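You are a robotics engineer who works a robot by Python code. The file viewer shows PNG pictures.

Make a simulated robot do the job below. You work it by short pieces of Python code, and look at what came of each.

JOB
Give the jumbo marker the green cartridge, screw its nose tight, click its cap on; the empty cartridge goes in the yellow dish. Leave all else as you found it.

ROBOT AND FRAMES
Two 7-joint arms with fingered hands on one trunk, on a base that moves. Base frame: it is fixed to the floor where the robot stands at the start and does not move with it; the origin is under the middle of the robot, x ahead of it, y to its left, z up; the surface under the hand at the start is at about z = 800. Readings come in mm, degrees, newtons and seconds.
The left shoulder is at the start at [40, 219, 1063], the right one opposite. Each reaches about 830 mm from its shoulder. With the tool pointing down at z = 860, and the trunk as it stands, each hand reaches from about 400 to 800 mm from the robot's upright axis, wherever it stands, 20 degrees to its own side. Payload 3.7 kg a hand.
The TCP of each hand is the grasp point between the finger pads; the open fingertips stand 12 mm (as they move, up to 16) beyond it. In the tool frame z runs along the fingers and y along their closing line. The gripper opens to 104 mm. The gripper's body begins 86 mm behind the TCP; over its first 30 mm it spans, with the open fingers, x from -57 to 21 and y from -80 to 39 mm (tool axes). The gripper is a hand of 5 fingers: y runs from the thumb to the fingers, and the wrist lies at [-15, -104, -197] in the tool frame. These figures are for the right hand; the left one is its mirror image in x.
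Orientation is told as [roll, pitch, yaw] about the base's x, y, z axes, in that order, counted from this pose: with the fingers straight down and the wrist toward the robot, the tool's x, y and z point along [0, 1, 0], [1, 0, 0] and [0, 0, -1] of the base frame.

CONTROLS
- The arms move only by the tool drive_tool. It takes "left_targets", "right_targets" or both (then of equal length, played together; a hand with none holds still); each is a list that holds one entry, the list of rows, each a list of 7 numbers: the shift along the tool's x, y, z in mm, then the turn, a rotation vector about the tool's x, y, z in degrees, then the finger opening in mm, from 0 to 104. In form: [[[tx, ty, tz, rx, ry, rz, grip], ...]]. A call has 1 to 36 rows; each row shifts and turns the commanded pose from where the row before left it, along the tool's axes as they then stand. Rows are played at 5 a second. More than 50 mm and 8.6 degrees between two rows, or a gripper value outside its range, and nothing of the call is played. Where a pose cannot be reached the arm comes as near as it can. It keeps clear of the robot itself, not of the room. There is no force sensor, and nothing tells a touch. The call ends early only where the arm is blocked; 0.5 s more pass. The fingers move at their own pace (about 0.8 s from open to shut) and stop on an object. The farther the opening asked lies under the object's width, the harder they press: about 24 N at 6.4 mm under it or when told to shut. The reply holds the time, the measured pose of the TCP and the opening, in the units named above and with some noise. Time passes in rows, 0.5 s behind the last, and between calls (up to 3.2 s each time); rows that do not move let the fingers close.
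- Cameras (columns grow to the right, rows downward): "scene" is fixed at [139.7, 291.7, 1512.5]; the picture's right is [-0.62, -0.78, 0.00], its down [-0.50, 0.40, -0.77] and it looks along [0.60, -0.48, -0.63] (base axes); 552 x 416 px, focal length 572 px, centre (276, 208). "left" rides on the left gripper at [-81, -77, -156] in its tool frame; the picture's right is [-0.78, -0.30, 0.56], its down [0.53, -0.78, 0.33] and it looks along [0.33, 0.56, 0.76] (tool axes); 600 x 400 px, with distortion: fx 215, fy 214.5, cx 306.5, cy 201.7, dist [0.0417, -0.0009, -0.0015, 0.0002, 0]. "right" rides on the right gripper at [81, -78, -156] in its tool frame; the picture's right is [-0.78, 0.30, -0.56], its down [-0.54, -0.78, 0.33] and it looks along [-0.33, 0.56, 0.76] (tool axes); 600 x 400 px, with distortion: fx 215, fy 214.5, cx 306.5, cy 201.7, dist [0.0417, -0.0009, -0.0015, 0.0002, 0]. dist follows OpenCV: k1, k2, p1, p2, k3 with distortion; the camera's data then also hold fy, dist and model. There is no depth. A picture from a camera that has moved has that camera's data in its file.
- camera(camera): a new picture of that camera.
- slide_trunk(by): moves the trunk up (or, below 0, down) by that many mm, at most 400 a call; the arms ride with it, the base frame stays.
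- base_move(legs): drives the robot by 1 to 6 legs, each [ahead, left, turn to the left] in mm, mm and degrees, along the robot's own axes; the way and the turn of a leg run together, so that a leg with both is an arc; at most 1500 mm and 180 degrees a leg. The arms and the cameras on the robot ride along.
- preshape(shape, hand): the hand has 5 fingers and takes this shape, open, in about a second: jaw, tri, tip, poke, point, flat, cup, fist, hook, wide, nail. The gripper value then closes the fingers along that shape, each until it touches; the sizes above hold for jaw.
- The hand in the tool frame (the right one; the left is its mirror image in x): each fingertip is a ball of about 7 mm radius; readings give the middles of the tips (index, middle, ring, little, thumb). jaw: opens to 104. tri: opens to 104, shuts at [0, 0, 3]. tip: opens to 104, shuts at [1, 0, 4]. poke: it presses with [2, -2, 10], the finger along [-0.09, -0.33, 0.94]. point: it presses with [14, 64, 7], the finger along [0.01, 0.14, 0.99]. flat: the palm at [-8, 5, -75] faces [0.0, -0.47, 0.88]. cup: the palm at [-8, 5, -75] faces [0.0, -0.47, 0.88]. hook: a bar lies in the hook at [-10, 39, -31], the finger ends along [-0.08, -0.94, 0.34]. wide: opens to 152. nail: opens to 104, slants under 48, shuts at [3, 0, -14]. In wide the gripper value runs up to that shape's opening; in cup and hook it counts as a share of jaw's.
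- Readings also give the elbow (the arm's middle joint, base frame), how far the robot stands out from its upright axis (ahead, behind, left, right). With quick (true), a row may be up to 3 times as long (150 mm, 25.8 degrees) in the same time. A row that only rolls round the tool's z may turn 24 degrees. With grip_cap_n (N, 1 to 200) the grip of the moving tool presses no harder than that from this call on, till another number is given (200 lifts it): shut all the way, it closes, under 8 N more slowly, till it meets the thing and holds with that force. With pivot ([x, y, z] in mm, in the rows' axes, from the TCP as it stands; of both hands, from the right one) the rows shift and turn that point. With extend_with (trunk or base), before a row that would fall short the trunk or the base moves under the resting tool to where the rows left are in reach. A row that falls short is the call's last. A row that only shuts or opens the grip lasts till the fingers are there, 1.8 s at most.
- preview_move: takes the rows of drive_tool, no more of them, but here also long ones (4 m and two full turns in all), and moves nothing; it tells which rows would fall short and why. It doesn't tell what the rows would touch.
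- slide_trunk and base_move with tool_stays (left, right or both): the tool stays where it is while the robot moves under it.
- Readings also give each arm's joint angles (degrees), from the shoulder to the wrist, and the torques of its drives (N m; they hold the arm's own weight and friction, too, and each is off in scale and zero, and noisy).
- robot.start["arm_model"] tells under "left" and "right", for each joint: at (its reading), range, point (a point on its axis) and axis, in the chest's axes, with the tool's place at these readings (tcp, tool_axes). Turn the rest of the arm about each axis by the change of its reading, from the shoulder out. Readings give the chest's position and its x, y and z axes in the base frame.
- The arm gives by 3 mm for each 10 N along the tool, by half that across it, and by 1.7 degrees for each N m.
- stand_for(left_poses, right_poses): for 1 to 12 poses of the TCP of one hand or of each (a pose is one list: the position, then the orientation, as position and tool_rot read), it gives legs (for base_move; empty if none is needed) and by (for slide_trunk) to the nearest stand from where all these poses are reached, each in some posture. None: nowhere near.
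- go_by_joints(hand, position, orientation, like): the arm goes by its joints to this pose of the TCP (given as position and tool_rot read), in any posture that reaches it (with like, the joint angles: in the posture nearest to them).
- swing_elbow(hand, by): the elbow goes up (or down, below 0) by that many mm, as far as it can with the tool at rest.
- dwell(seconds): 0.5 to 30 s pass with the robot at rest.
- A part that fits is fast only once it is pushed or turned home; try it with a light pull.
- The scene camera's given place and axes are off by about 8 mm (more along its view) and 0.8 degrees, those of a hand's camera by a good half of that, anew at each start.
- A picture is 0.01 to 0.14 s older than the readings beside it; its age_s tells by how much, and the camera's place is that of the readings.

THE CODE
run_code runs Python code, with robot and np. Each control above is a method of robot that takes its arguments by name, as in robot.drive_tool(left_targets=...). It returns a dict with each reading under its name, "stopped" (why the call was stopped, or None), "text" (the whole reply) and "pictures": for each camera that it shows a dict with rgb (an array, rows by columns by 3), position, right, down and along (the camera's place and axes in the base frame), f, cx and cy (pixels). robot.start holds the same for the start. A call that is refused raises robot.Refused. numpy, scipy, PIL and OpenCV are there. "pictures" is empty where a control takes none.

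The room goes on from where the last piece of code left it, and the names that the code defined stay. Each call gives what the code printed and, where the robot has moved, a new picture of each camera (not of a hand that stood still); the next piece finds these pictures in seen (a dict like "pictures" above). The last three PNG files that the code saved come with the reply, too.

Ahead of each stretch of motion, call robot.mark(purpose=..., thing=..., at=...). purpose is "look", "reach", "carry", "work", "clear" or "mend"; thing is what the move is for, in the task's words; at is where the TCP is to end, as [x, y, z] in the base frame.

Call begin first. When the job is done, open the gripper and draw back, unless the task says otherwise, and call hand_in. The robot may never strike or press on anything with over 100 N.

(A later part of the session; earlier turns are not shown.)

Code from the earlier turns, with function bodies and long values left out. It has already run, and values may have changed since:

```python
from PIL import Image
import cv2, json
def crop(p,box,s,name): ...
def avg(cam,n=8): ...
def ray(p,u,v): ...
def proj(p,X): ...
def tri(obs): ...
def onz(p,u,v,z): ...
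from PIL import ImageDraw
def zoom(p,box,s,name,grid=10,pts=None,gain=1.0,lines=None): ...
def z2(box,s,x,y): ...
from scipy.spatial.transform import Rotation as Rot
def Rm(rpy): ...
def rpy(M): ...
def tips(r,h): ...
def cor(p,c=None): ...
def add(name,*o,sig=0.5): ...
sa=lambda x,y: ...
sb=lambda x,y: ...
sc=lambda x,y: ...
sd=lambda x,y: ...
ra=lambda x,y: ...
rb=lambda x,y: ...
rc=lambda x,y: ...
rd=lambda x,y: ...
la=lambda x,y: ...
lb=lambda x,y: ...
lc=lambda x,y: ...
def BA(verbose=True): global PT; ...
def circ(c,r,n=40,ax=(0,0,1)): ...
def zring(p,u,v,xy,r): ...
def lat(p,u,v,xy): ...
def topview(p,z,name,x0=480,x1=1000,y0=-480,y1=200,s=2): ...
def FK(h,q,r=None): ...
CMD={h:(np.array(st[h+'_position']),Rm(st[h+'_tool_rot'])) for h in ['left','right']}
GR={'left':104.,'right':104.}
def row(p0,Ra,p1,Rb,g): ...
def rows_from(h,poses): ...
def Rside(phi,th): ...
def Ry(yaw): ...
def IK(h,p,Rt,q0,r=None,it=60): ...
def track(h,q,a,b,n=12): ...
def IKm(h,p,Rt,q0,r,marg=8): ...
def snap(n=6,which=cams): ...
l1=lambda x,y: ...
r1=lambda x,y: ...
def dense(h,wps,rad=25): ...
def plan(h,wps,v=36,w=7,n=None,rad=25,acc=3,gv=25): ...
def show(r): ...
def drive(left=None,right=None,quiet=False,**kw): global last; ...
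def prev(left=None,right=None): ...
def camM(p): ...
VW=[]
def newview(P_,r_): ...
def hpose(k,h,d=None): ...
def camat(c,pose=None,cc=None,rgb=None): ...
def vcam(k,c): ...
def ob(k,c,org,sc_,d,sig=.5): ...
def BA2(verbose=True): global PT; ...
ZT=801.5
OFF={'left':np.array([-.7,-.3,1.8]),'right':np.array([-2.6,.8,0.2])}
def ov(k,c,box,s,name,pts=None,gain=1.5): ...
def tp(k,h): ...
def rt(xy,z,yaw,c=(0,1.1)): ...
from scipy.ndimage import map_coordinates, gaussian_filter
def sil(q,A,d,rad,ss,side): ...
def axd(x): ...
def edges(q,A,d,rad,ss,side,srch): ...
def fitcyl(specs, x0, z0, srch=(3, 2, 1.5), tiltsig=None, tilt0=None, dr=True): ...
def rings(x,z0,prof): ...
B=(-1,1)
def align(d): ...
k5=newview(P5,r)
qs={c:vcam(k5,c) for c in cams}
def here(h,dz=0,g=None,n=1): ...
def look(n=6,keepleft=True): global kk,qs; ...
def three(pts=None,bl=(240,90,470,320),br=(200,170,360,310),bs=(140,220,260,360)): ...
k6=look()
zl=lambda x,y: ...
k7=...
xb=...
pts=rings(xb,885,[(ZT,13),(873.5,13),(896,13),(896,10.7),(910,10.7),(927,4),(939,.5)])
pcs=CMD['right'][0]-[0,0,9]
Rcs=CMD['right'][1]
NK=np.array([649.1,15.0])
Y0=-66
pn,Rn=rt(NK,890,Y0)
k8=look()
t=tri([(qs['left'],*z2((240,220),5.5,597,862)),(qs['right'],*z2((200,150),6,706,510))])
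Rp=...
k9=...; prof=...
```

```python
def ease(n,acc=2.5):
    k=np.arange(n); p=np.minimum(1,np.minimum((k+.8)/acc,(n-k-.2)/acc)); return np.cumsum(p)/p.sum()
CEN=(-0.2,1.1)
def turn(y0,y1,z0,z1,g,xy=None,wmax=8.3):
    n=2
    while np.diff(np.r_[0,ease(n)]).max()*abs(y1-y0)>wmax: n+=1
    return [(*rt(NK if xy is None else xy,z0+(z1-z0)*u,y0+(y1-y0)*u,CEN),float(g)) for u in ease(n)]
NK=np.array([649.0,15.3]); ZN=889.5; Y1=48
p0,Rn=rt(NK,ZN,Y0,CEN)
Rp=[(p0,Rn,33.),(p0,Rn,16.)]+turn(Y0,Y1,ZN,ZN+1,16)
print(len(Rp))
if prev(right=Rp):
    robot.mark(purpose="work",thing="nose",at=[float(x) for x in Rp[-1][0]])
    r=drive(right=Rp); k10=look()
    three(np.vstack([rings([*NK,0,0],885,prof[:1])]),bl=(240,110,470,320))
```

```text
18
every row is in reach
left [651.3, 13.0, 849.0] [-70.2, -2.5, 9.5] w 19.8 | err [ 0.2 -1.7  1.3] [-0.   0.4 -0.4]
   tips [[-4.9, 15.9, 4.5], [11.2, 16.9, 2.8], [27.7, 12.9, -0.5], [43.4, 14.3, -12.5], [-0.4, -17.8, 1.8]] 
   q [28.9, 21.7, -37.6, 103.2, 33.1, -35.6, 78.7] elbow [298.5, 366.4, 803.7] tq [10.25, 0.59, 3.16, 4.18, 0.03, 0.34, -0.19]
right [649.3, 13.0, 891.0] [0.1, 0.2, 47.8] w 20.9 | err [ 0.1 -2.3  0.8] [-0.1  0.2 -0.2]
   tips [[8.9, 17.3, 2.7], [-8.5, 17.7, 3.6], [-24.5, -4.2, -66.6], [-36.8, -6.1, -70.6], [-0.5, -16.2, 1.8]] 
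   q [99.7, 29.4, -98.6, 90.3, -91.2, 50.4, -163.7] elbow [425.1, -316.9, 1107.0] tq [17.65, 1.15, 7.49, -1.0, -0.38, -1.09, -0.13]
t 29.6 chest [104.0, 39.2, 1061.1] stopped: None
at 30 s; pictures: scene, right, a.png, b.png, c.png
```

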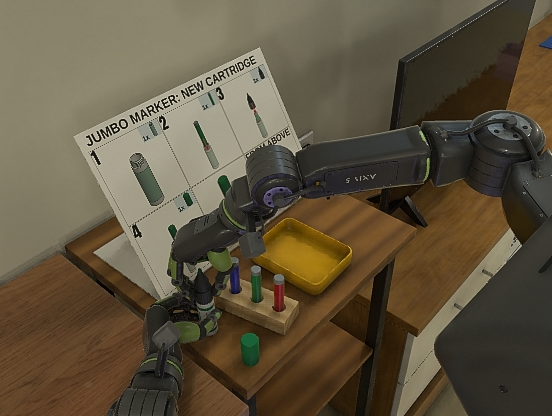

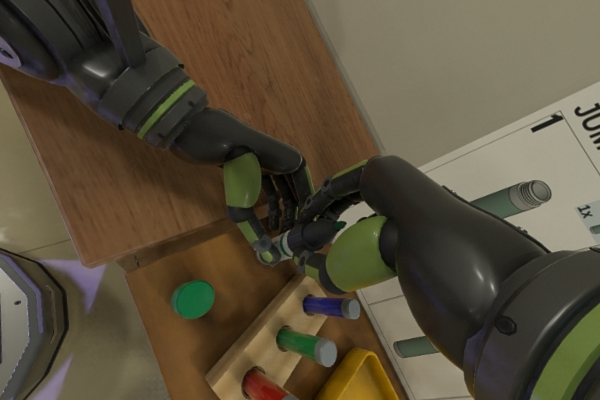

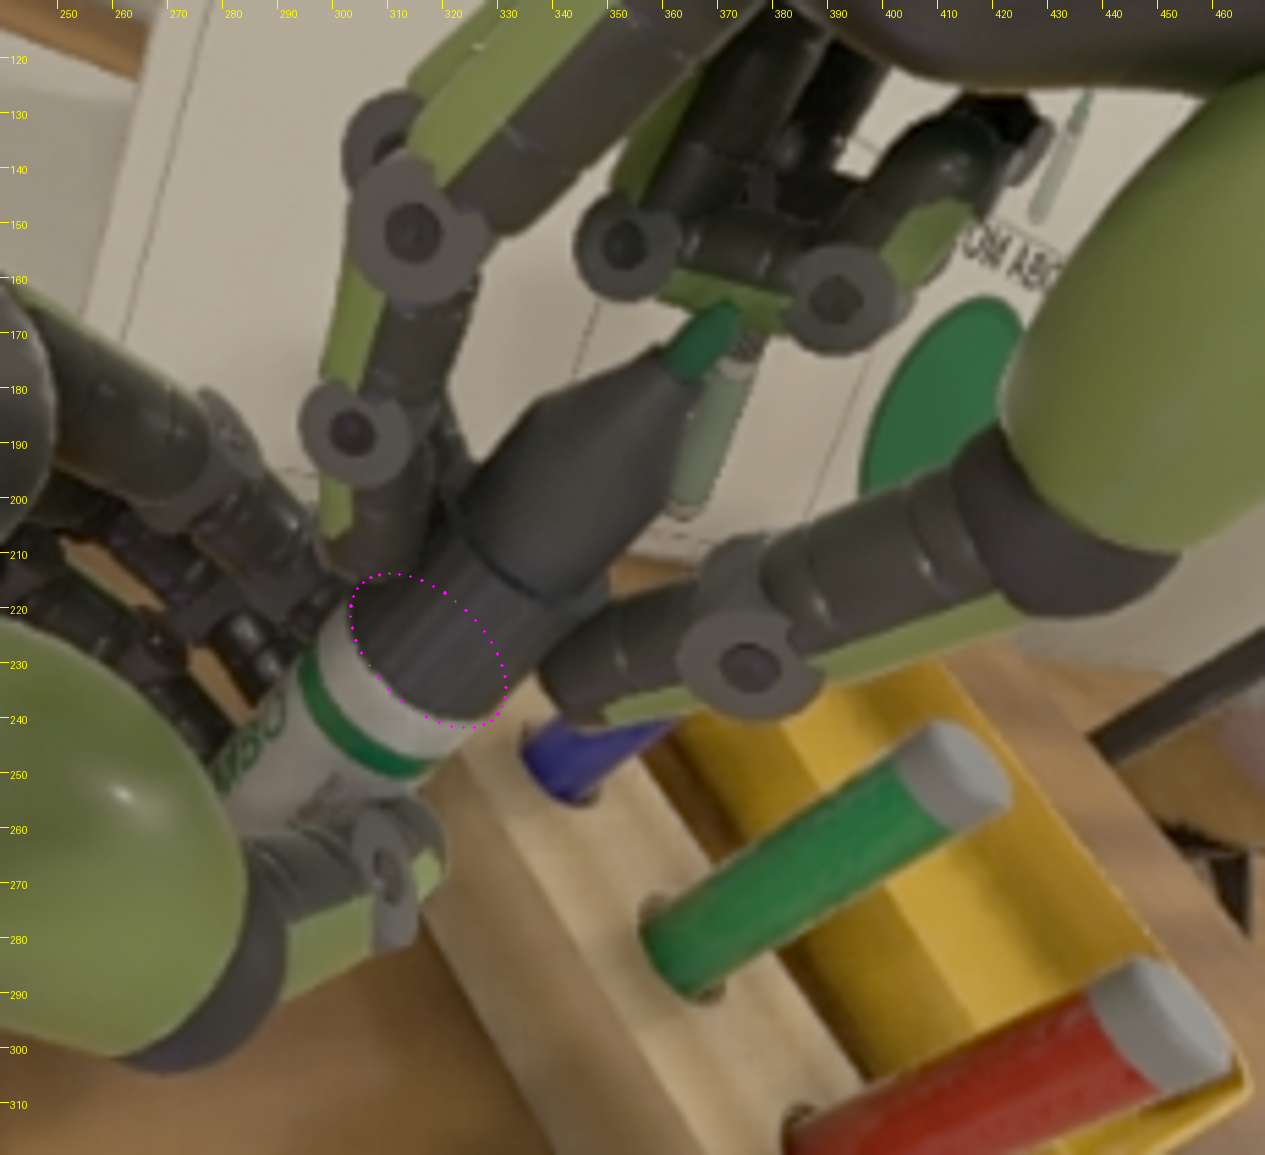

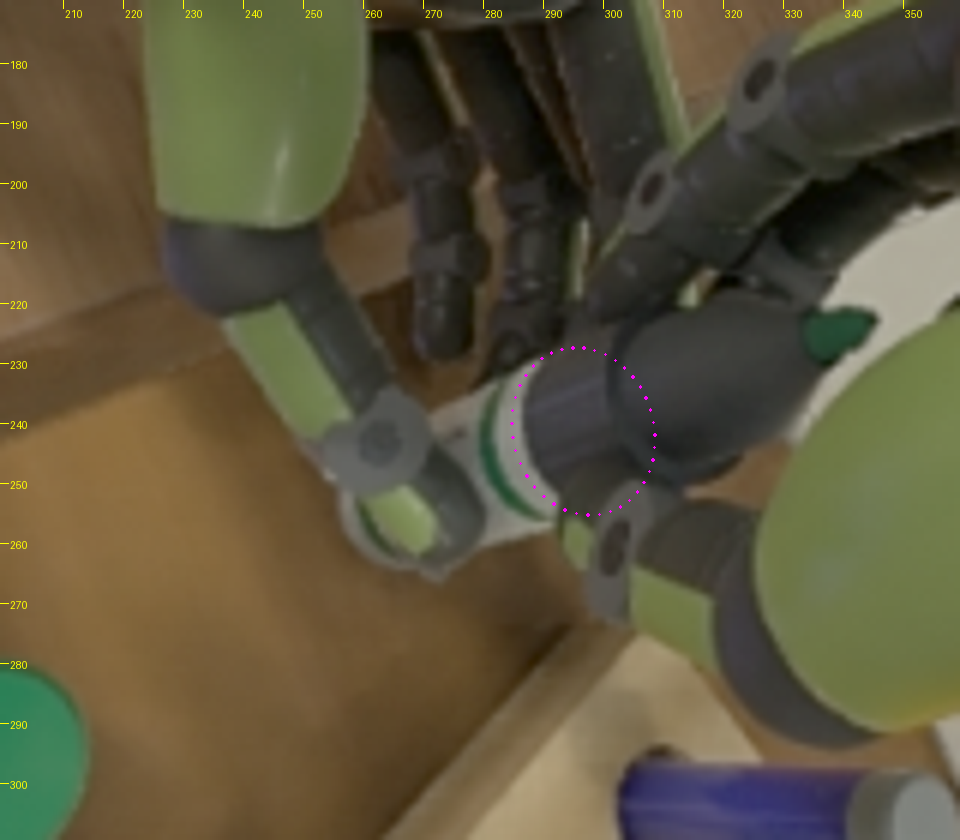

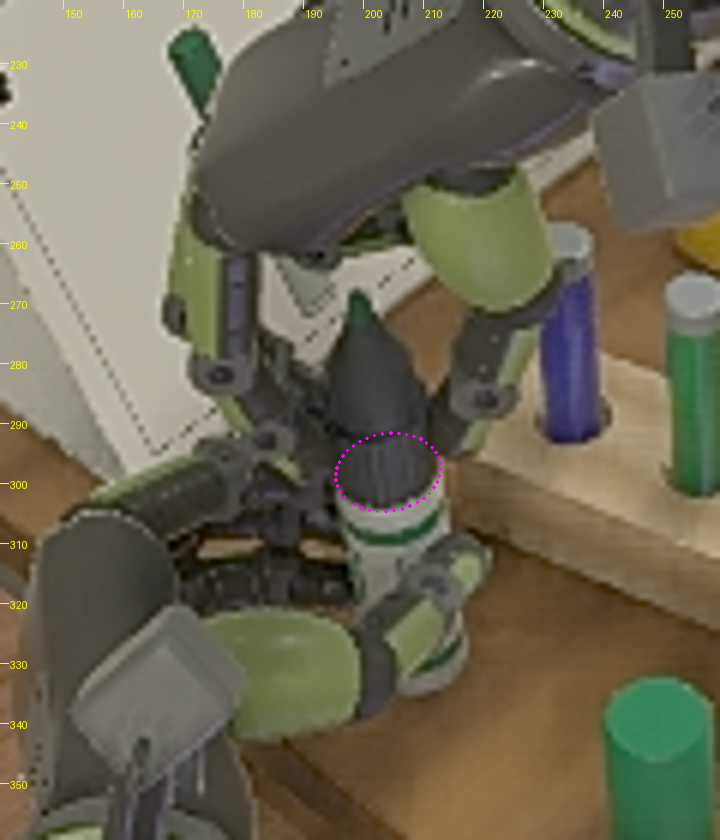

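```python
def row(p0,Ra,p1,Rb,g):
    return [round(float(v),5) for v in list(Ra.T@(np.array(p1)-p0))+list(Rot.from_matrix(Ra.T@Rb).as_rotvec(degrees=True))+[g]]
def rewind(y0,y1,z,g=38,wmax=15):
    p=CMD['right'][0].copy(); n=2
    while np.diff(np.r_[0,ease(n)]).max()*abs(y1-y0)>wmax: n+=1
    e=ease(n); ps=[(p,Ry(y0),float(g))]+[(p,Ry(y0+(y1-y0)*u),float(g)) for u in e[:-1]]
    return ps+[(*rt(NK,z,y1,CEN),float(g))]
zz=CMD['right'][0][2]+OFF['right'][2]
Y1n=44
Rp=rewind(Y1,Y0,zz+3)
Rp+=[(Rp[-1][0],Rp[-1][1],16.)]+turn(Y0,Y1n,zz+3,zz+5,16)
print(len(Rp))
if prev(right=Rp):
    robot.mark(purpose="work",thing="nose",at=[float(x) for x in Rp[-1][0]])
    r=drive(right=Rp); k11=look()
    three(np.vstack([rings([*NK,0,0],885,prof[:1])]),bl=(240,110,470,320))
```

```text
28
every row is in reach
left [649.0, 13.7, 849.5] [-70.2, -2.5, 9.5] w 20.0 | err [-2.1 -1.   1.8] [-0.   0.4 -0.4]
   tips [[-5.0, 15.3, 4.4], [9.6, 16.8, 3.0], [28.2, 13.2, 0.0], [43.4, 14.3, -12.5], [0.4, -18.9, 2.9]] 
   q [28.7, 21.7, -37.7, 103.0, 33.1, -35.2, 78.6] elbow [298.5, 365.5, 804.6] tq [10.29, 1.14, 3.34, 4.39, -0.08, 0.56, -0.16]
right [648.3, 14.8, 895.1] [0.0, 0.4, 44.0] w 18.5 | err [-0.9 -0.6 -0.1] [-0.3  0.3  0. ]
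   tips [[9.2, 17.8, 3.1], [-8.3, 15.4, 4.4], [-25.0, -3.4, -64.8], [-37.2, -4.9, -70.7], [-0.5, -17.8, 2.6]] 
   q [100.5, 29.1, -99.2, 91.6, -94.3, 51.1, -157.3] elbow [423.4, -316.2, 1112.7] tq [16.76, 1.29, 6.61, -0.53, -0.35, -0.69, -0.11]
t 38.0 chest [104.2, 38.6, 1062.5] stopped: None
at 38 s; pictures: scene, right, a.png, b.png, c.png
```

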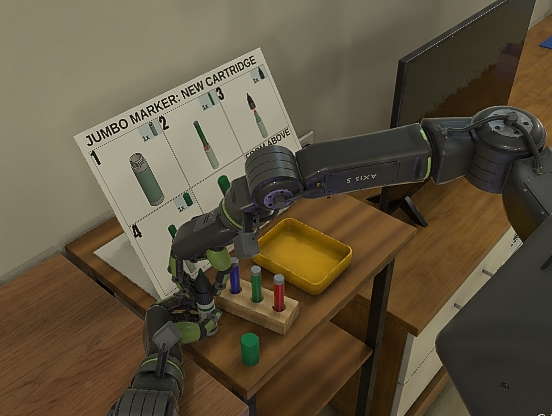

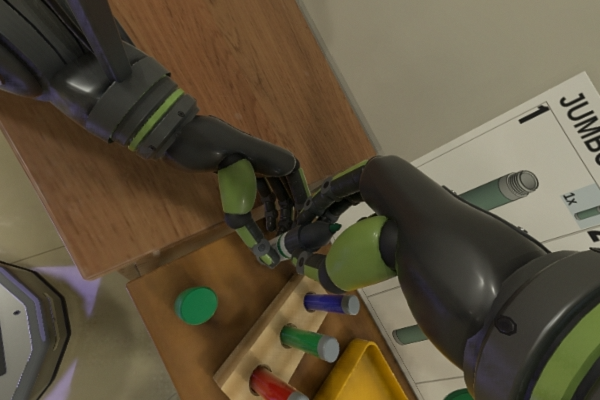

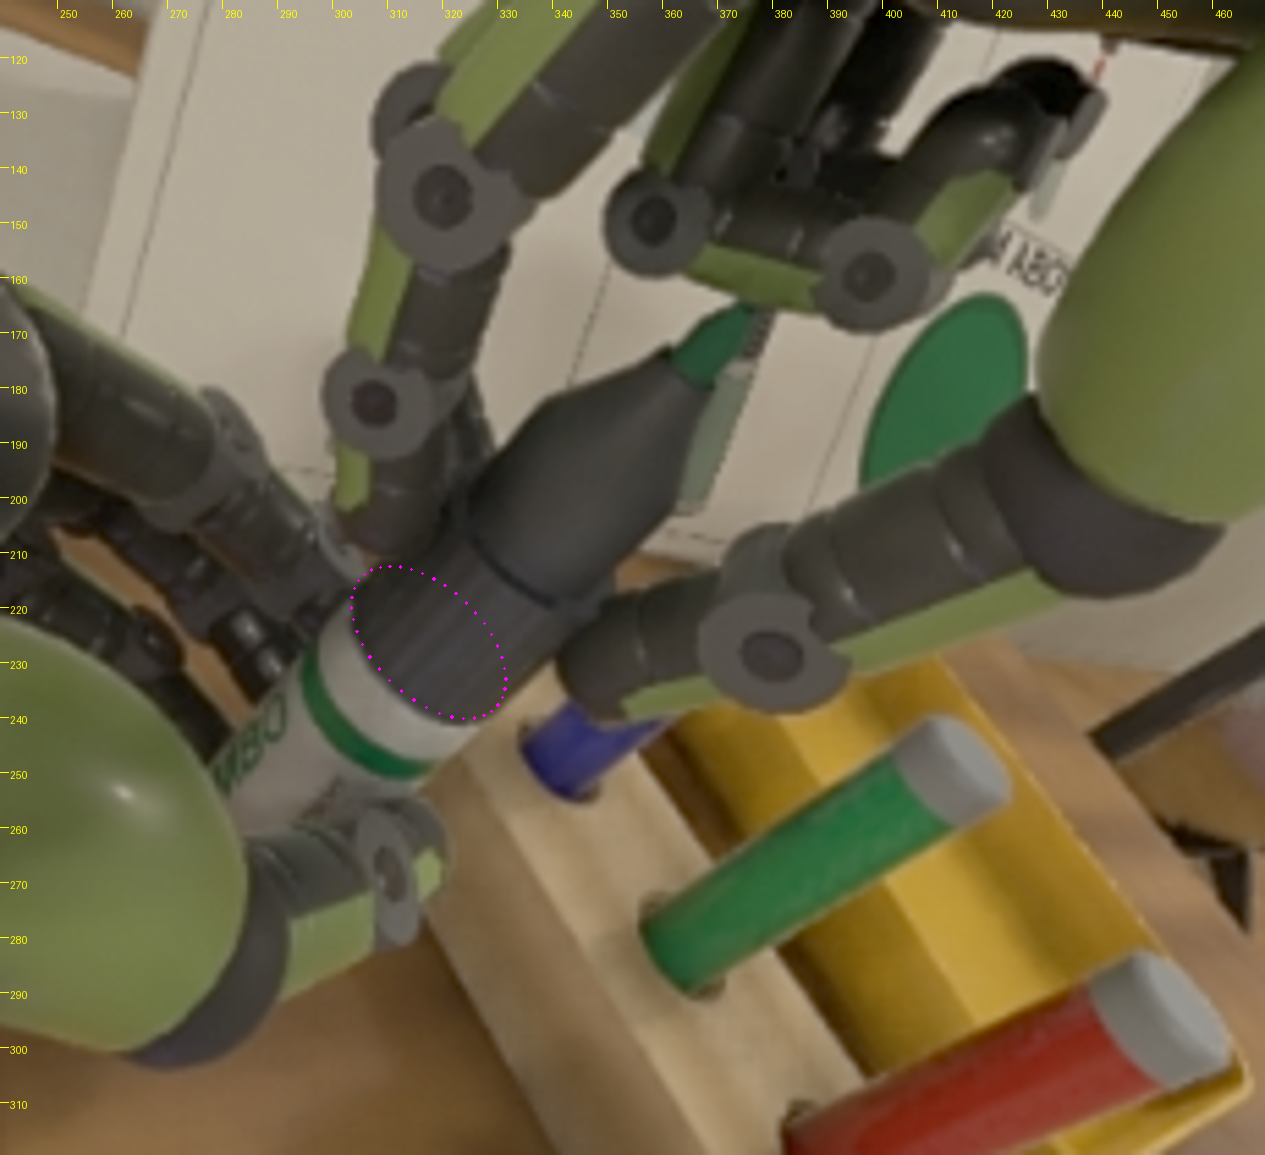

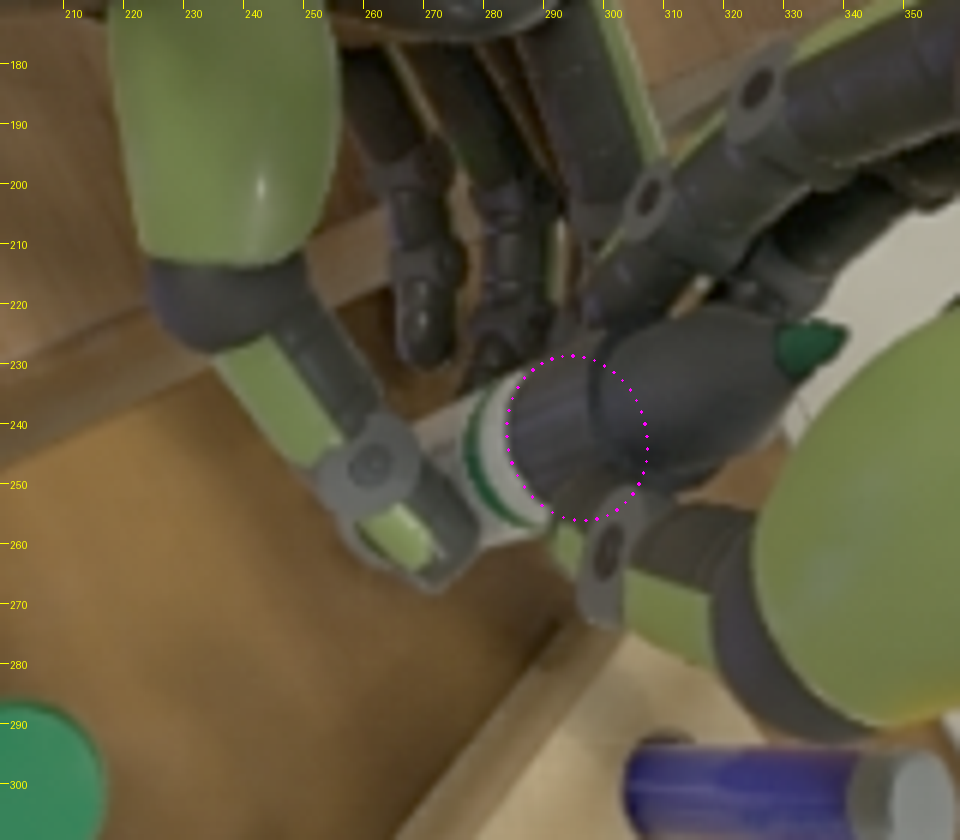

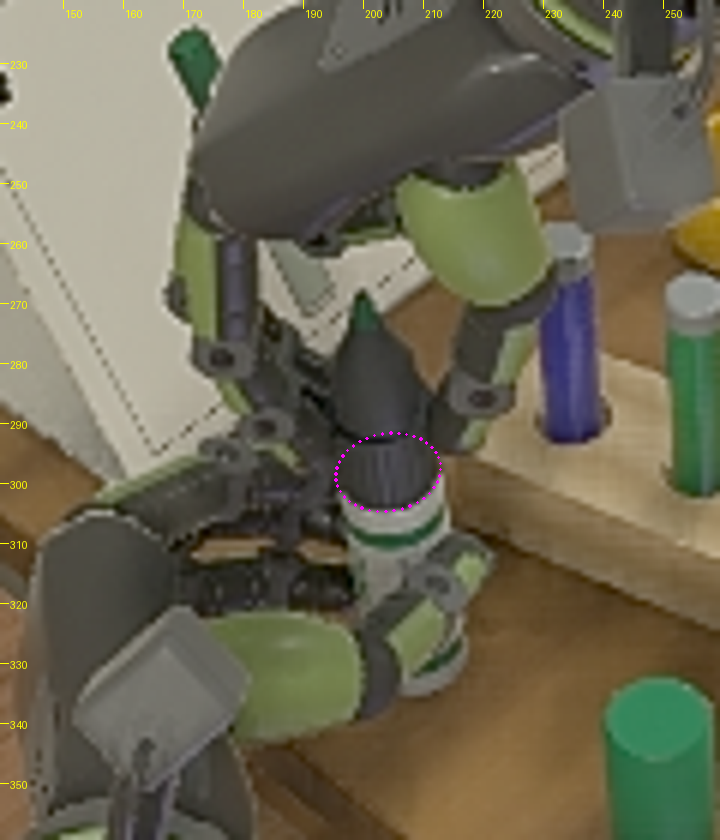

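```python
LP=hpose(k9,'left')
def lcam(k): return camat('left',LP,None,VW[k]['P']['left']['rgb'])
def gap(k,xy=None,z0=858,z1=884,ret=False):
    q=lcam(k); xy=NK if xy is None else xy; zs=np.arange(z0,z1,.05); w=q['position'][:2]-xy; a0=np.arctan2(w[1],w[0]); pr=0
    for a in np.radians(np.arange(0,45,5)):
        X=np.c_[np.full_like(zs,xy[0]+13*np.cos(a0+a)),np.full_like(zs,xy[1]+13*np.sin(a0+a)),zs]; uv=proj(q,X)
        pr=pr+map_coordinates(q['rgb'][...,0].astype(float),[uv[:,1],uv[:,0]],order=3)/9
    g=np.gradient(gaussian_filter(pr,6)); i=np.argmax(g*(zs<870)); j=np.argmin(g*(zs>zs[i]+1))
    if ret: return zs,pr
    return round(zs[i],2),round(zs[j],2),round(zs[j]-zs[i],2)
for k in (k5,k6,k7,k8,k9,k10,k11): print(k,gap(k))
def strip(ks,box,s,name,cam='left',gain=1.7):
    ims=[]
    for k in ks:
        zoom(VW[k]['P'][cam],box,s,'t_.png',gain=gain,grid=0); ims.append(np.array(Image.open('t_.png')))
    Image.fromarray(np.hstack(ims)).save(name)
strip([k7,k10,k11],(280,155,385,270),4.6,'a.png')
import os; os.remove('t_.png')
```

```text
5 (np.float64(865.0), np.float64(873.05), np.float64(8.05))
6 (np.float64(864.95), np.float64(872.9), np.float64(7.95))
7 (np.float64(864.5), np.float64(872.4), np.float64(7.9))
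8 (np.float64(864.45), np.float64(872.4), np.float64(7.95))
9 (np.float64(864.5), np.float64(872.4), np.float64(7.9))
10 (np.float64(864.85), np.float64(873.25), np.float64(8.4))
11 (np.float64(864.45), np.float64(872.95), np.float64(8.5))
at 38 s; pictures: a.png
```

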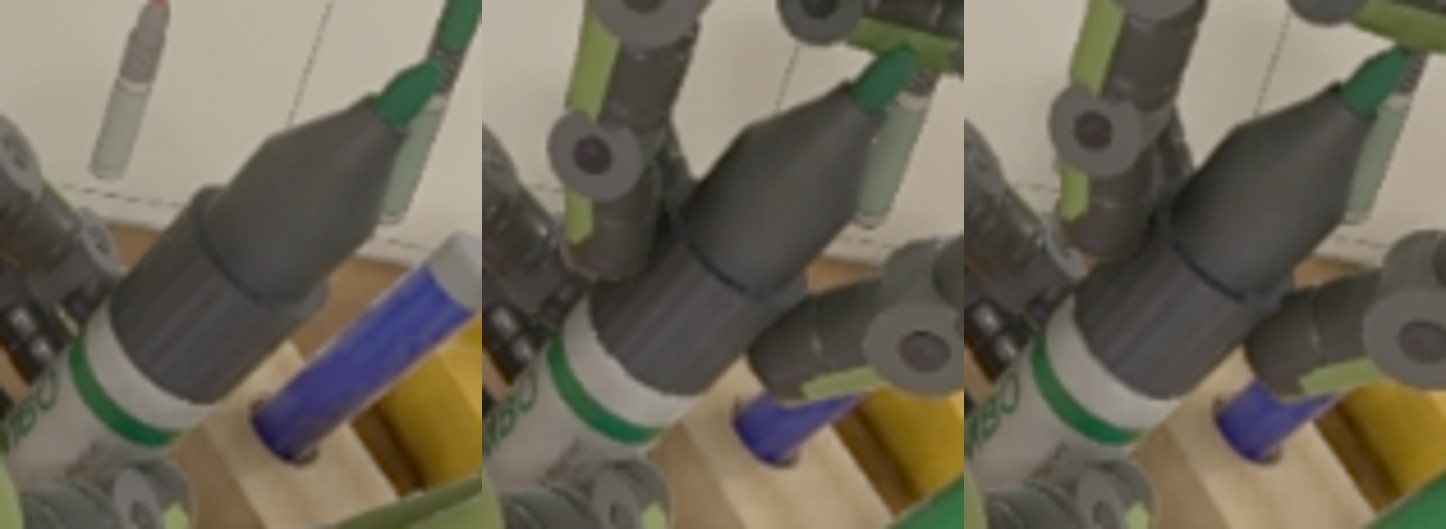

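```python
zz=CMD['right'][0][2]+OFF['right'][2]
Rp=rewind(Y1n,Y0,zz-1.5)
Rp+=[(Rp[-1][0],Rp[-1][1],16.)]+turn(Y0,Y1n,zz-1.5,zz+1.5,16)
robot.mark(purpose="work",thing="nose",at=[float(x) for x in Rp[-1][0]])
r=drive(right=Rp); k12=look()
print(gap(k12))
strip([k7,k11,k12],(280,155,385,270),4.6,'a.png'); strip([k10,k11,k12],(260,200,360,280),4.8,'b.png',cam='right'); os.remove('t_.png')
```

```text
left [649.8, 12.5, 849.3] [-70.2, -2.5, 9.5] w 20.0 | err [-1.3 -2.2  1.6] [-0.   0.4 -0.4]
   tips [[-5.0, 15.3, 4.4], [9.6, 16.8, 3.0], [28.2, 13.2, 0.0], [43.4, 14.3, -12.5], [0.4, -18.9, 2.9]] 
   q [28.6, 21.6, -37.7, 103.0, 33.0, -35.0, 78.5] elbow [298.0, 363.7, 809.2] tq [9.59, 1.26, 3.23, 3.65, -0.12, 0.33, -0.19]
right [649.4, 13.0, 894.6] [0.0, -0.1, 43.9] w 19.2 | err [ 0.2 -2.4 -2.1] [ 0.1 -0.1 -0.1]
   tips [[9.2, 17.8, 3.1], [-8.3, 15.4, 4.4], [-25.0, -3.4, -64.8], [-37.1, -6.1, -69.9], [-0.5, -17.8, 2.6]] 
   q [100.6, 29.4, -99.6, 92.0, -94.9, 50.4, -156.8] elbow [425.1, -316.2, 1114.7] tq [18.09, 0.98, 8.08, -1.63, -0.36, -1.07, -0.09]
t 45.9 chest [104.4, 39.8, 1064.1] stopped: None
(np.float64(864.6), np.float64(872.9), np.float64(8.3))
at 46 s; pictures: scene, a.png, b.png
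```

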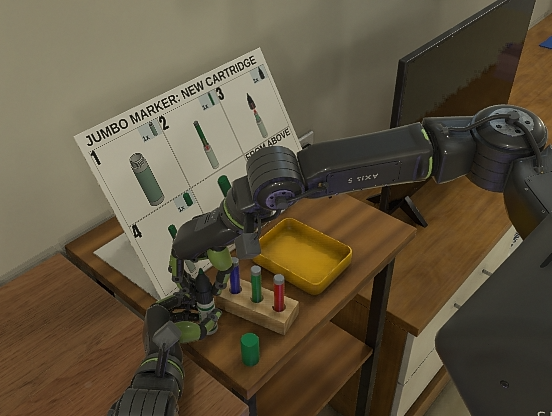

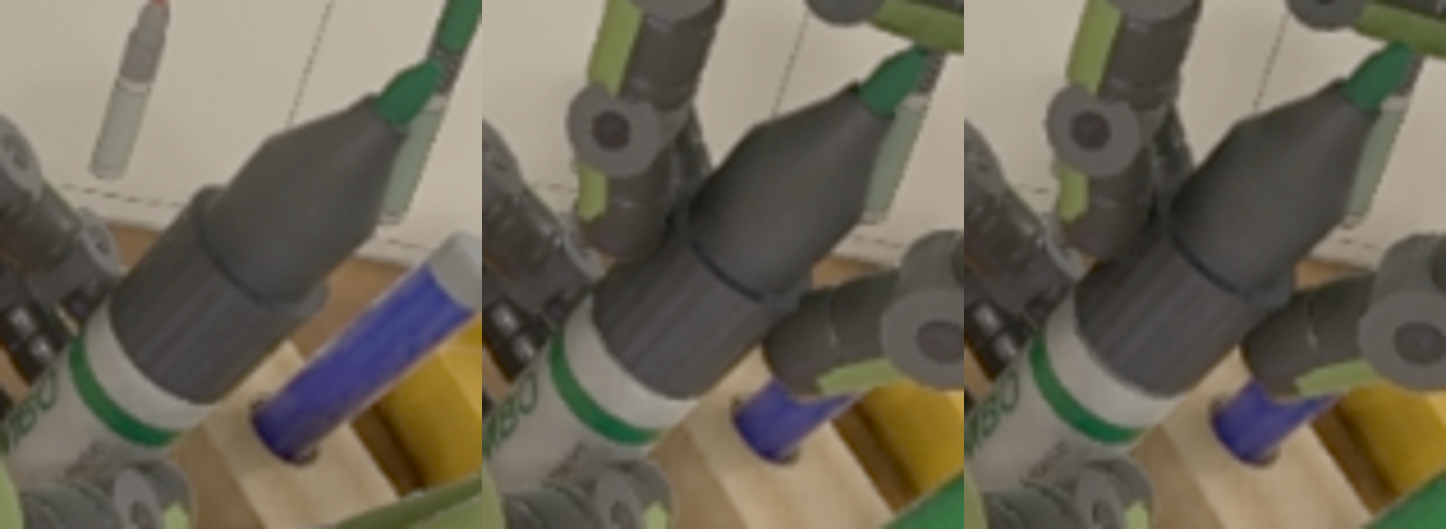

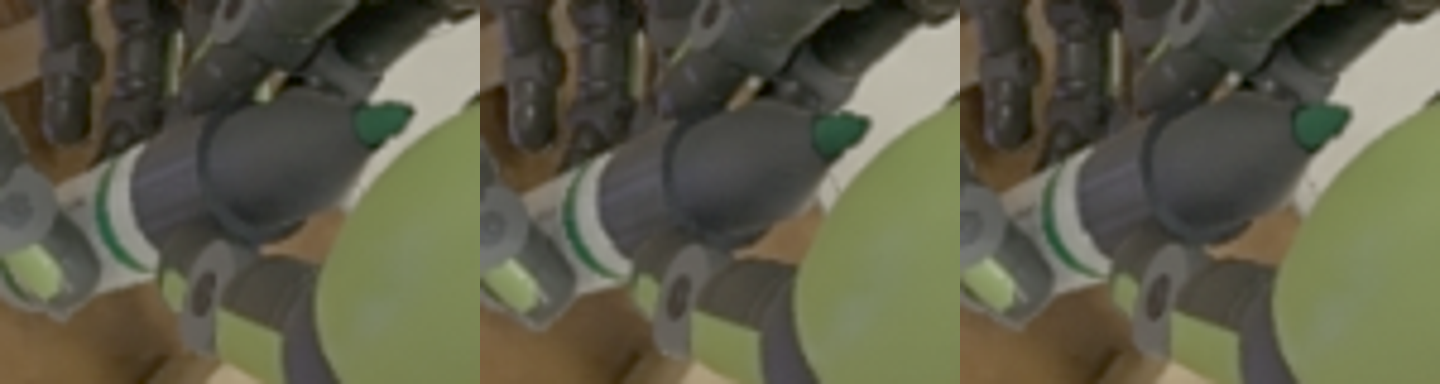

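```python
def unroll(k,xy,z0,z1,half=22,s=9,q=None,gain=1.7):
    q=q or lcam(k); w=q['position'][:2]-xy; w=w/np.linalg.norm(w); t=np.array([-w[1],w[0]])
    a=np.arange(-half,half,1/s); zs=np.arange(z1,z0,-1/s); AA,ZZ=np.meshgrid(a,zs)
    uv=proj(q,np.c_[xy[0]+AA.ravel()*t[0],xy[1]+AA.ravel()*t[1],ZZ.ravel()]).astype(np.float32).reshape(*AA.shape,2)
    im=cv2.remap(q['rgb'],uv[...,0],uv[...,1],cv2.INTER_CUBIC); im=Image.fromarray((255*(im/255.)**(1/gain)).astype(np.uint8)); d=ImageDraw.Draw(im)
    for z in range(int(z0//5+1)*5,int(z1),5):
        d.line([0,(z1-z)*s,12,(z1-z)*s],fill=(255,255,0)); d.line([half*s-3,(z1-z)*s,half*s+3,(z1-z)*s],fill=(255,0,255))
        if z%10==0: d.text((14,(z1-z)*s-5),str(z),fill=(255,255,0))
    return np.array(im)
Image.fromarray(np.hstack([unroll(k,NK,835,945,half=18,s=10) for k in (k7,k10,k11,k12)])).save('a.png')
```

```text
at 46 s; pictures: a.png
```

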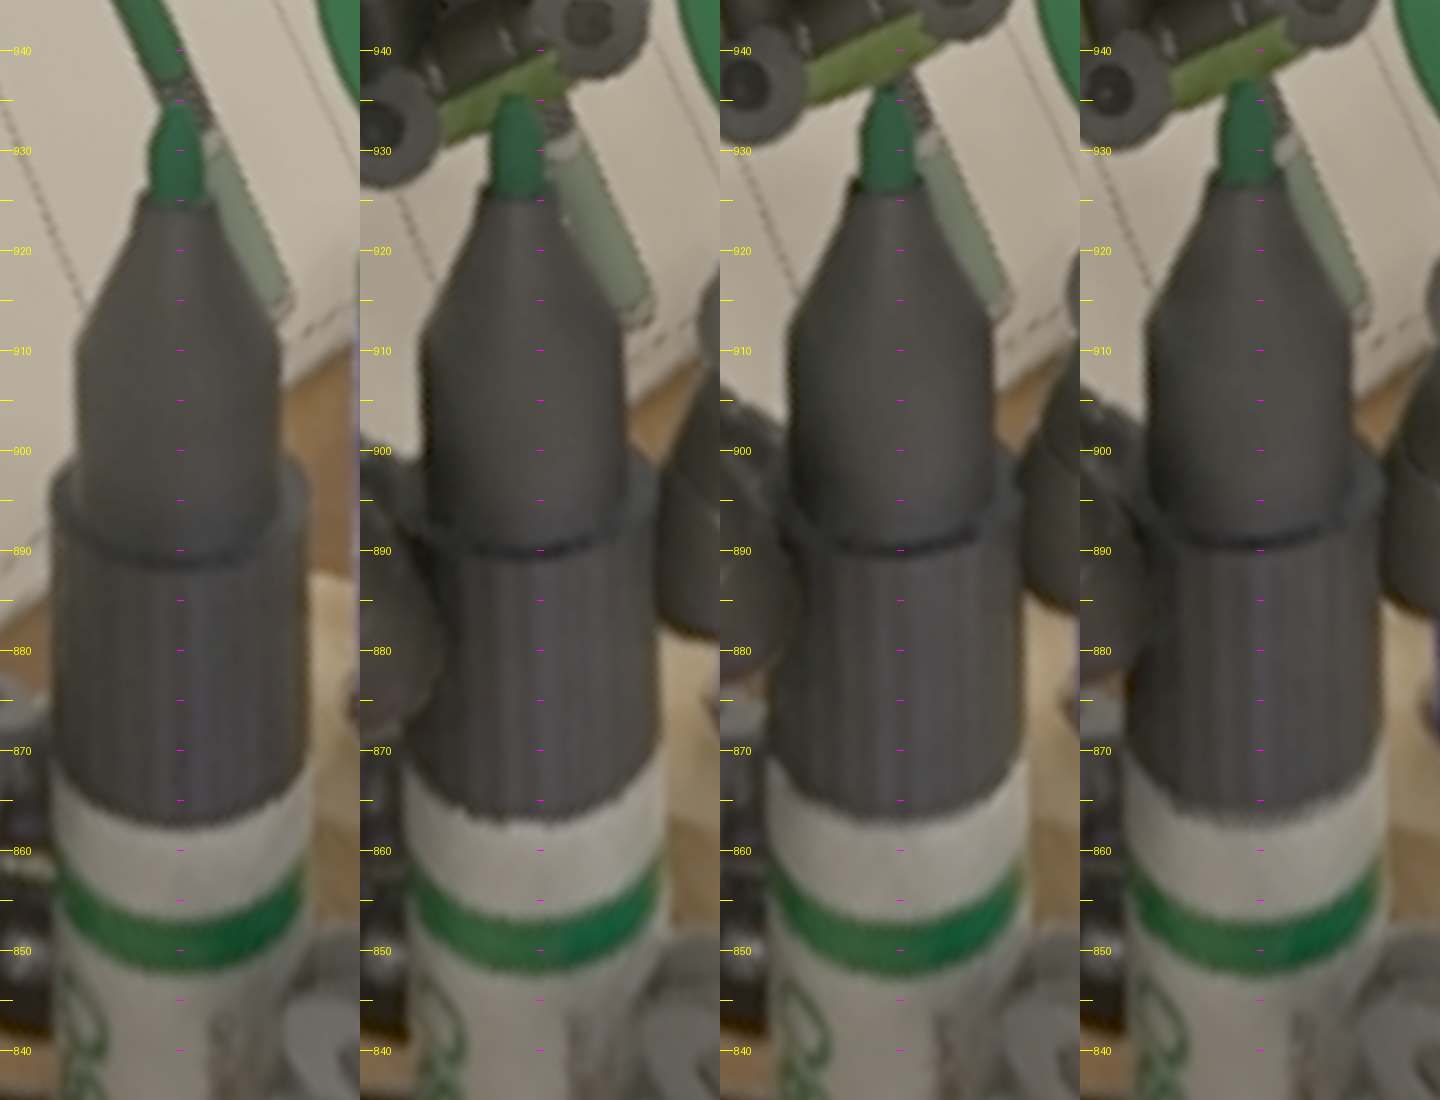

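```python
zz=CMD['right'][0][2]+OFF['right'][2]
Rp=rewind(Y1n,Y0,zz-2.5)
Rp+=[(Rp[-1][0],Rp[-1][1],16.)]+turn(Y0,Y1n,zz-2.5,zz+0.7,16)
robot.mark(purpose="work",thing="nose",at=[float(x) for x in Rp[-1][0]])
r=drive(right=Rp); k13=look()
print(gap(k13))
Image.fromarray(np.hstack([unroll(k,NK,835,945,half=18,s=9) for k in (k7,k12,k13)])).save('a.png')
```

```text
left [649.7, 12.5, 849.0] [-70.2, -2.5, 9.7] w 19.2 | err [-1.4 -2.2  1.3] [-0.   0.4 -0.2]
   tips [[-6.6, 14.4, 3.6], [10.3, 17.6, 4.2], [27.3, 13.7, 0.4], [43.4, 14.3, -12.5], [0.4, -18.9, 2.9]] 
   q [28.8, 21.6, -37.6, 103.3, 33.1, -35.6, 78.8] elbow [300.0, 363.5, 807.9] tq [9.91, 0.83, 3.63, 4.16, -0.12, 0.2, -0.2]
right [647.9, 13.0, 896.4] [-0.1, 0.1, 43.9] w 19.6 | err [-1.3 -2.4 -1. ] [-0.1  0.  -0.1]
   tips [[9.2, 17.8, 3.1], [-9.2, 13.7, 3.2], [-24.5, -5.3, -65.7], [-37.1, -6.1, -69.9], [0.4, -18.1, 2.6]] 
   q [102.0, 29.2, -100.6, 91.6, -93.2, 50.3, -157.3] elbow [421.5, -314.5, 1117.4] tq [17.92, 1.58, 8.32, -0.85, -0.13, -0.91, -0.08]
t 53.5 chest [104.6, 40.4, 1061.2] stopped: None
(np.float64(863.7), np.float64(871.65), np.float64(7.95))
at 53 s; pictures: scene, a.png
```

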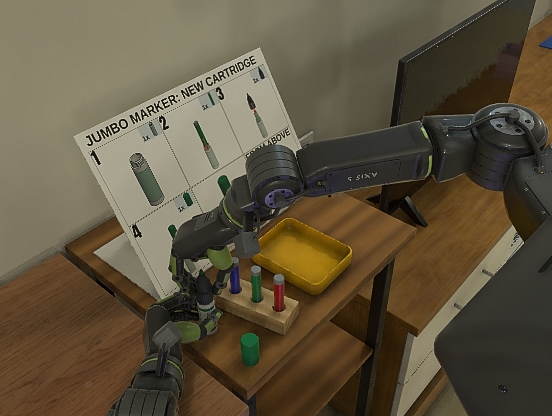

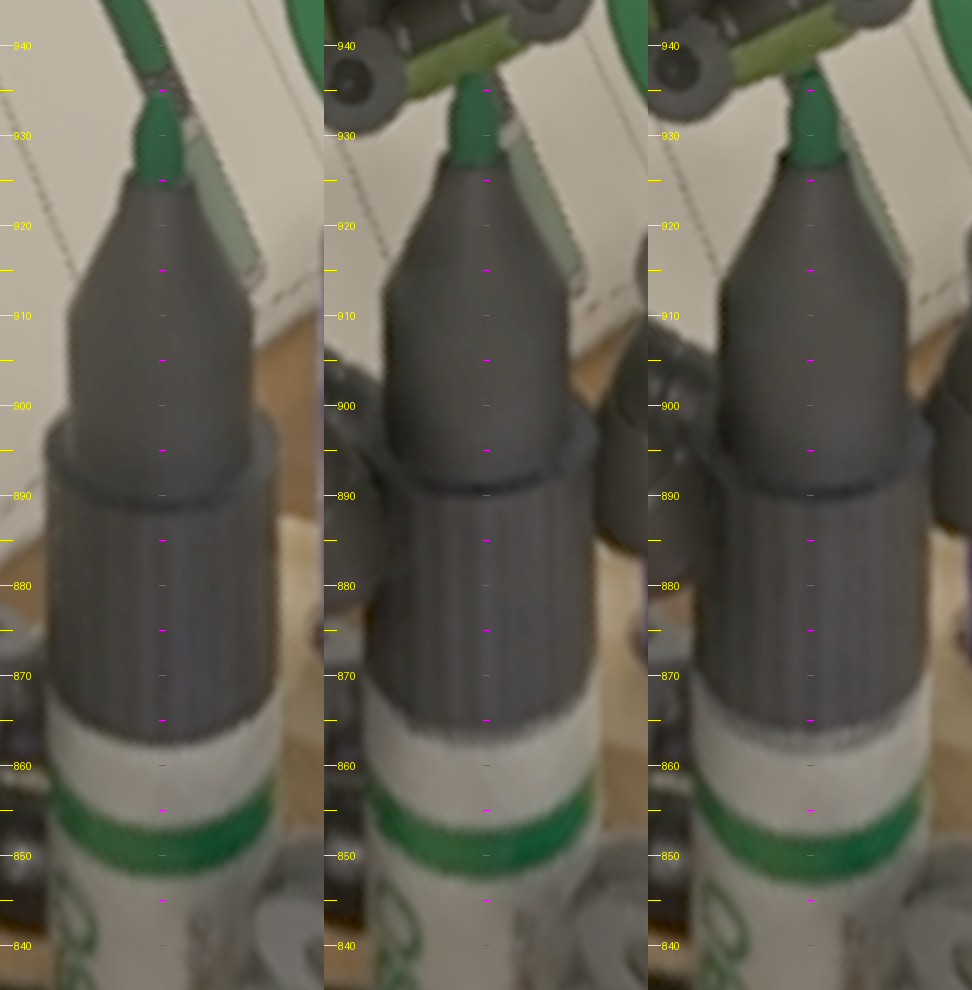

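```python
zz=CMD['right'][0][2]+OFF['right'][2]
Rp=rewind(Y1n,Y0,zz-2.7)
Rp+=[(Rp[-1][0],Rp[-1][1],16.)]+turn(Y0,Y1n,zz-2.7,zz+0.8,16)
robot.mark(purpose="work",thing="nose",at=[float(x) for x in Rp[-1][0]])
r=drive(right=Rp); k14=look()
print(gap(k14))
Image.fromarray(np.hstack([unroll(k,NK,835,945,half=18,s=9) for k in (k7,k12,k13,k14)])).save('a.png')
```

```text
left [650.1, 12.8, 848.8] [-70.2, -2.5, 9.8] w 18.2 | err [-1.  -1.9  1.1] [-0.   0.4 -0.1]
   tips [[-6.6, 14.4, 3.6], [10.8, 16.3, 3.7], [26.8, 13.4, -0.4], [43.1, 13.2, -12.0], [0.3, -19.0, 3.4]] 
   q [28.8, 21.6, -37.6, 103.1, 33.1, -35.4, 78.7] elbow [298.2, 364.8, 806.7] tq [10.58, 1.66, 3.67, 3.96, 0.0, 0.47, -0.21]
right [647.8, 12.7, 896.6] [-0.1, 0.0, 43.8] w 19.4 | err [-1.4 -2.7 -1.6] [-0.1 -0.1 -0.2]
   tips [[9.2, 17.8, 3.1], [-9.0, 16.3, 4.5], [-25.2, -4.4, -65.7], [-36.6, -4.6, -70.7], [0.1, -18.5, 2.7]] 
   q [101.1, 29.4, -99.7, 91.9, -94.3, 50.8, -156.9] elbow [423.9, -317.4, 1115.1] tq [17.78, 1.24, 7.51, -1.19, -0.46, -0.93, -0.11]
t 61.0 chest [104.3, 40.1, 1062.3] stopped: None
(np.float64(864.7), np.float64(875.65), np.float64(10.95))
at 61 s; pictures: scene, a.png
```

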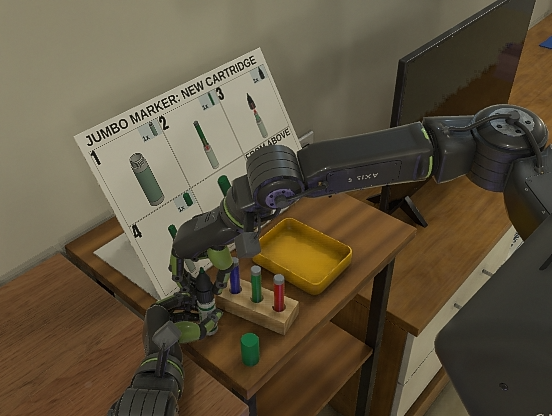

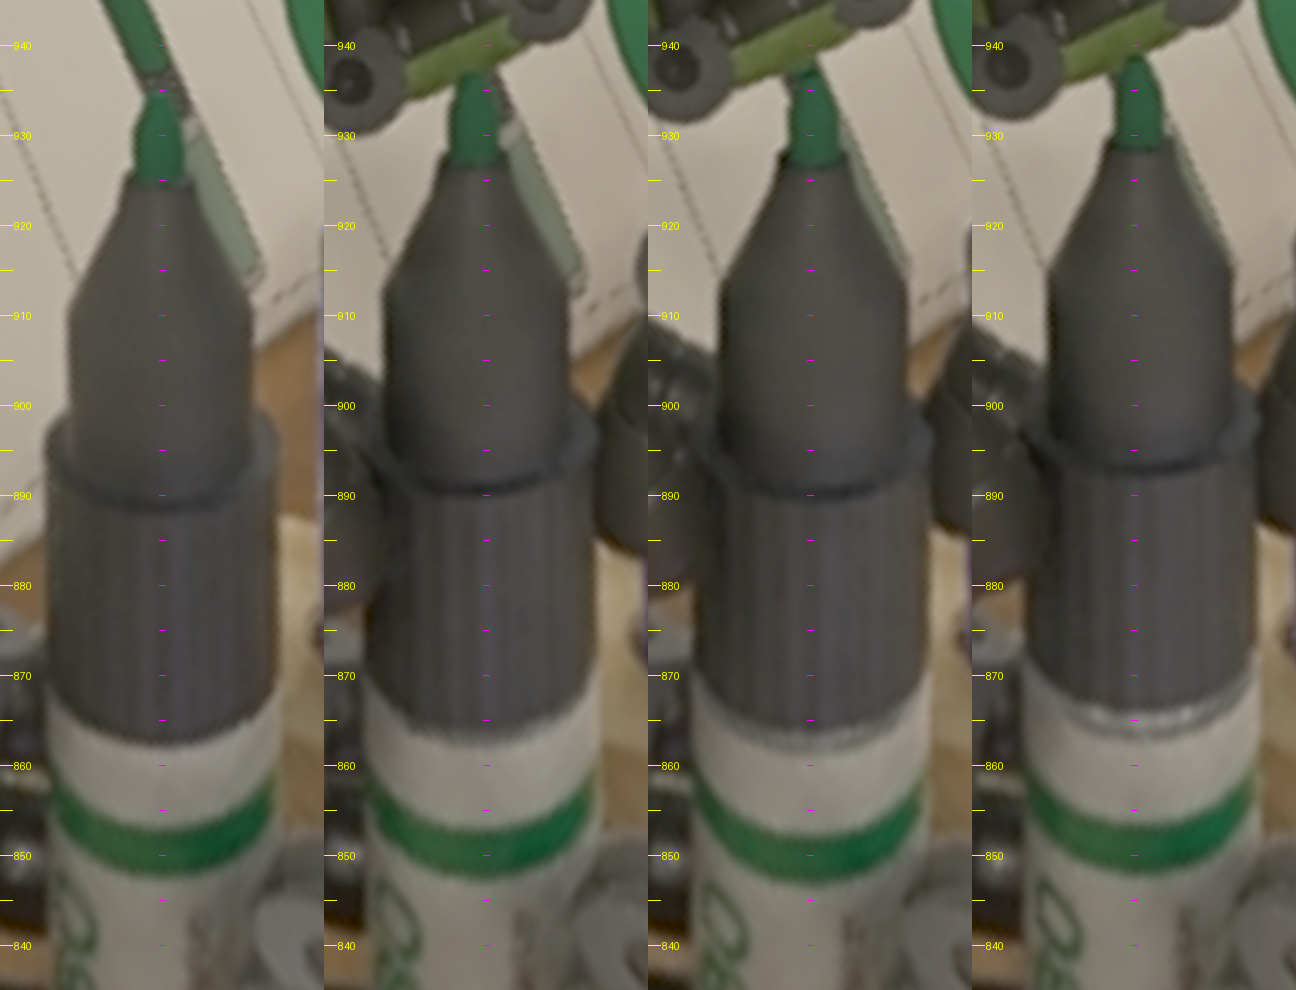

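```python
zz=CMD['right'][0][2]+OFF['right'][2]
Rp=rewind(Y1n,Y0,zz-2.8)
Rp+=[(Rp[-1][0],Rp[-1][1],16.)]+turn(Y0,Y1n,zz-2.8,zz+0.7,16)
robot.mark(purpose="work",thing="nose",at=[float(x) for x in Rp[-1][0]])
r=drive(right=Rp); k15=look()
print(gap(k15))
Image.fromarray(np.hstack([unroll(k,NK,835,945,half=18,s=9) for k in (k7,k13,k14,k15)])).save('a.png')
```

```text
left [649.7, 13.7, 849.0] [-70.2, -2.5, 9.7] w 17.9 | err [-1.4 -1.   1.3] [-0.   0.4 -0.2]
   tips [[-5.4, 14.1, 3.8], [10.9, 16.6, 3.6], [26.6, 14.2, 0.0], [43.1, 13.2, -12.0], [0.3, -19.0, 3.4]] 
   q [28.6, 21.6, -37.7, 103.0, 33.0, -35.2, 78.6] elbow [298.8, 362.9, 809.1] tq [11.12, 0.64, 4.55, 4.56, -0.22, 0.78, -0.14]
right [648.5, 12.0, 897.1] [0.2, 0.0, 43.9] w 18.7 | err [-0.7 -3.4 -1.8] [ 0.1  0.1 -0.1]
   tips [[7.5, 16.4, 4.5], [-9.5, 15.2, 3.7], [-25.1, -5.0, -65.0], [-37.0, -6.2, -69.5], [0.1, -18.5, 2.7]] 
   q [101.7, 29.5, -100.6, 91.9, -93.4, 49.9, -157.3] elbow [422.4, -318.6, 1117.0] tq [16.91, 2.1, 6.92, -0.94, -0.26, -0.62, -0.19]
t 68.9 chest [104.3, 38.9, 1064.6] stopped: None
(np.float64(864.7), np.float64(876.25), np.float64(11.55))
at 69 s; pictures: scene, a.png
```

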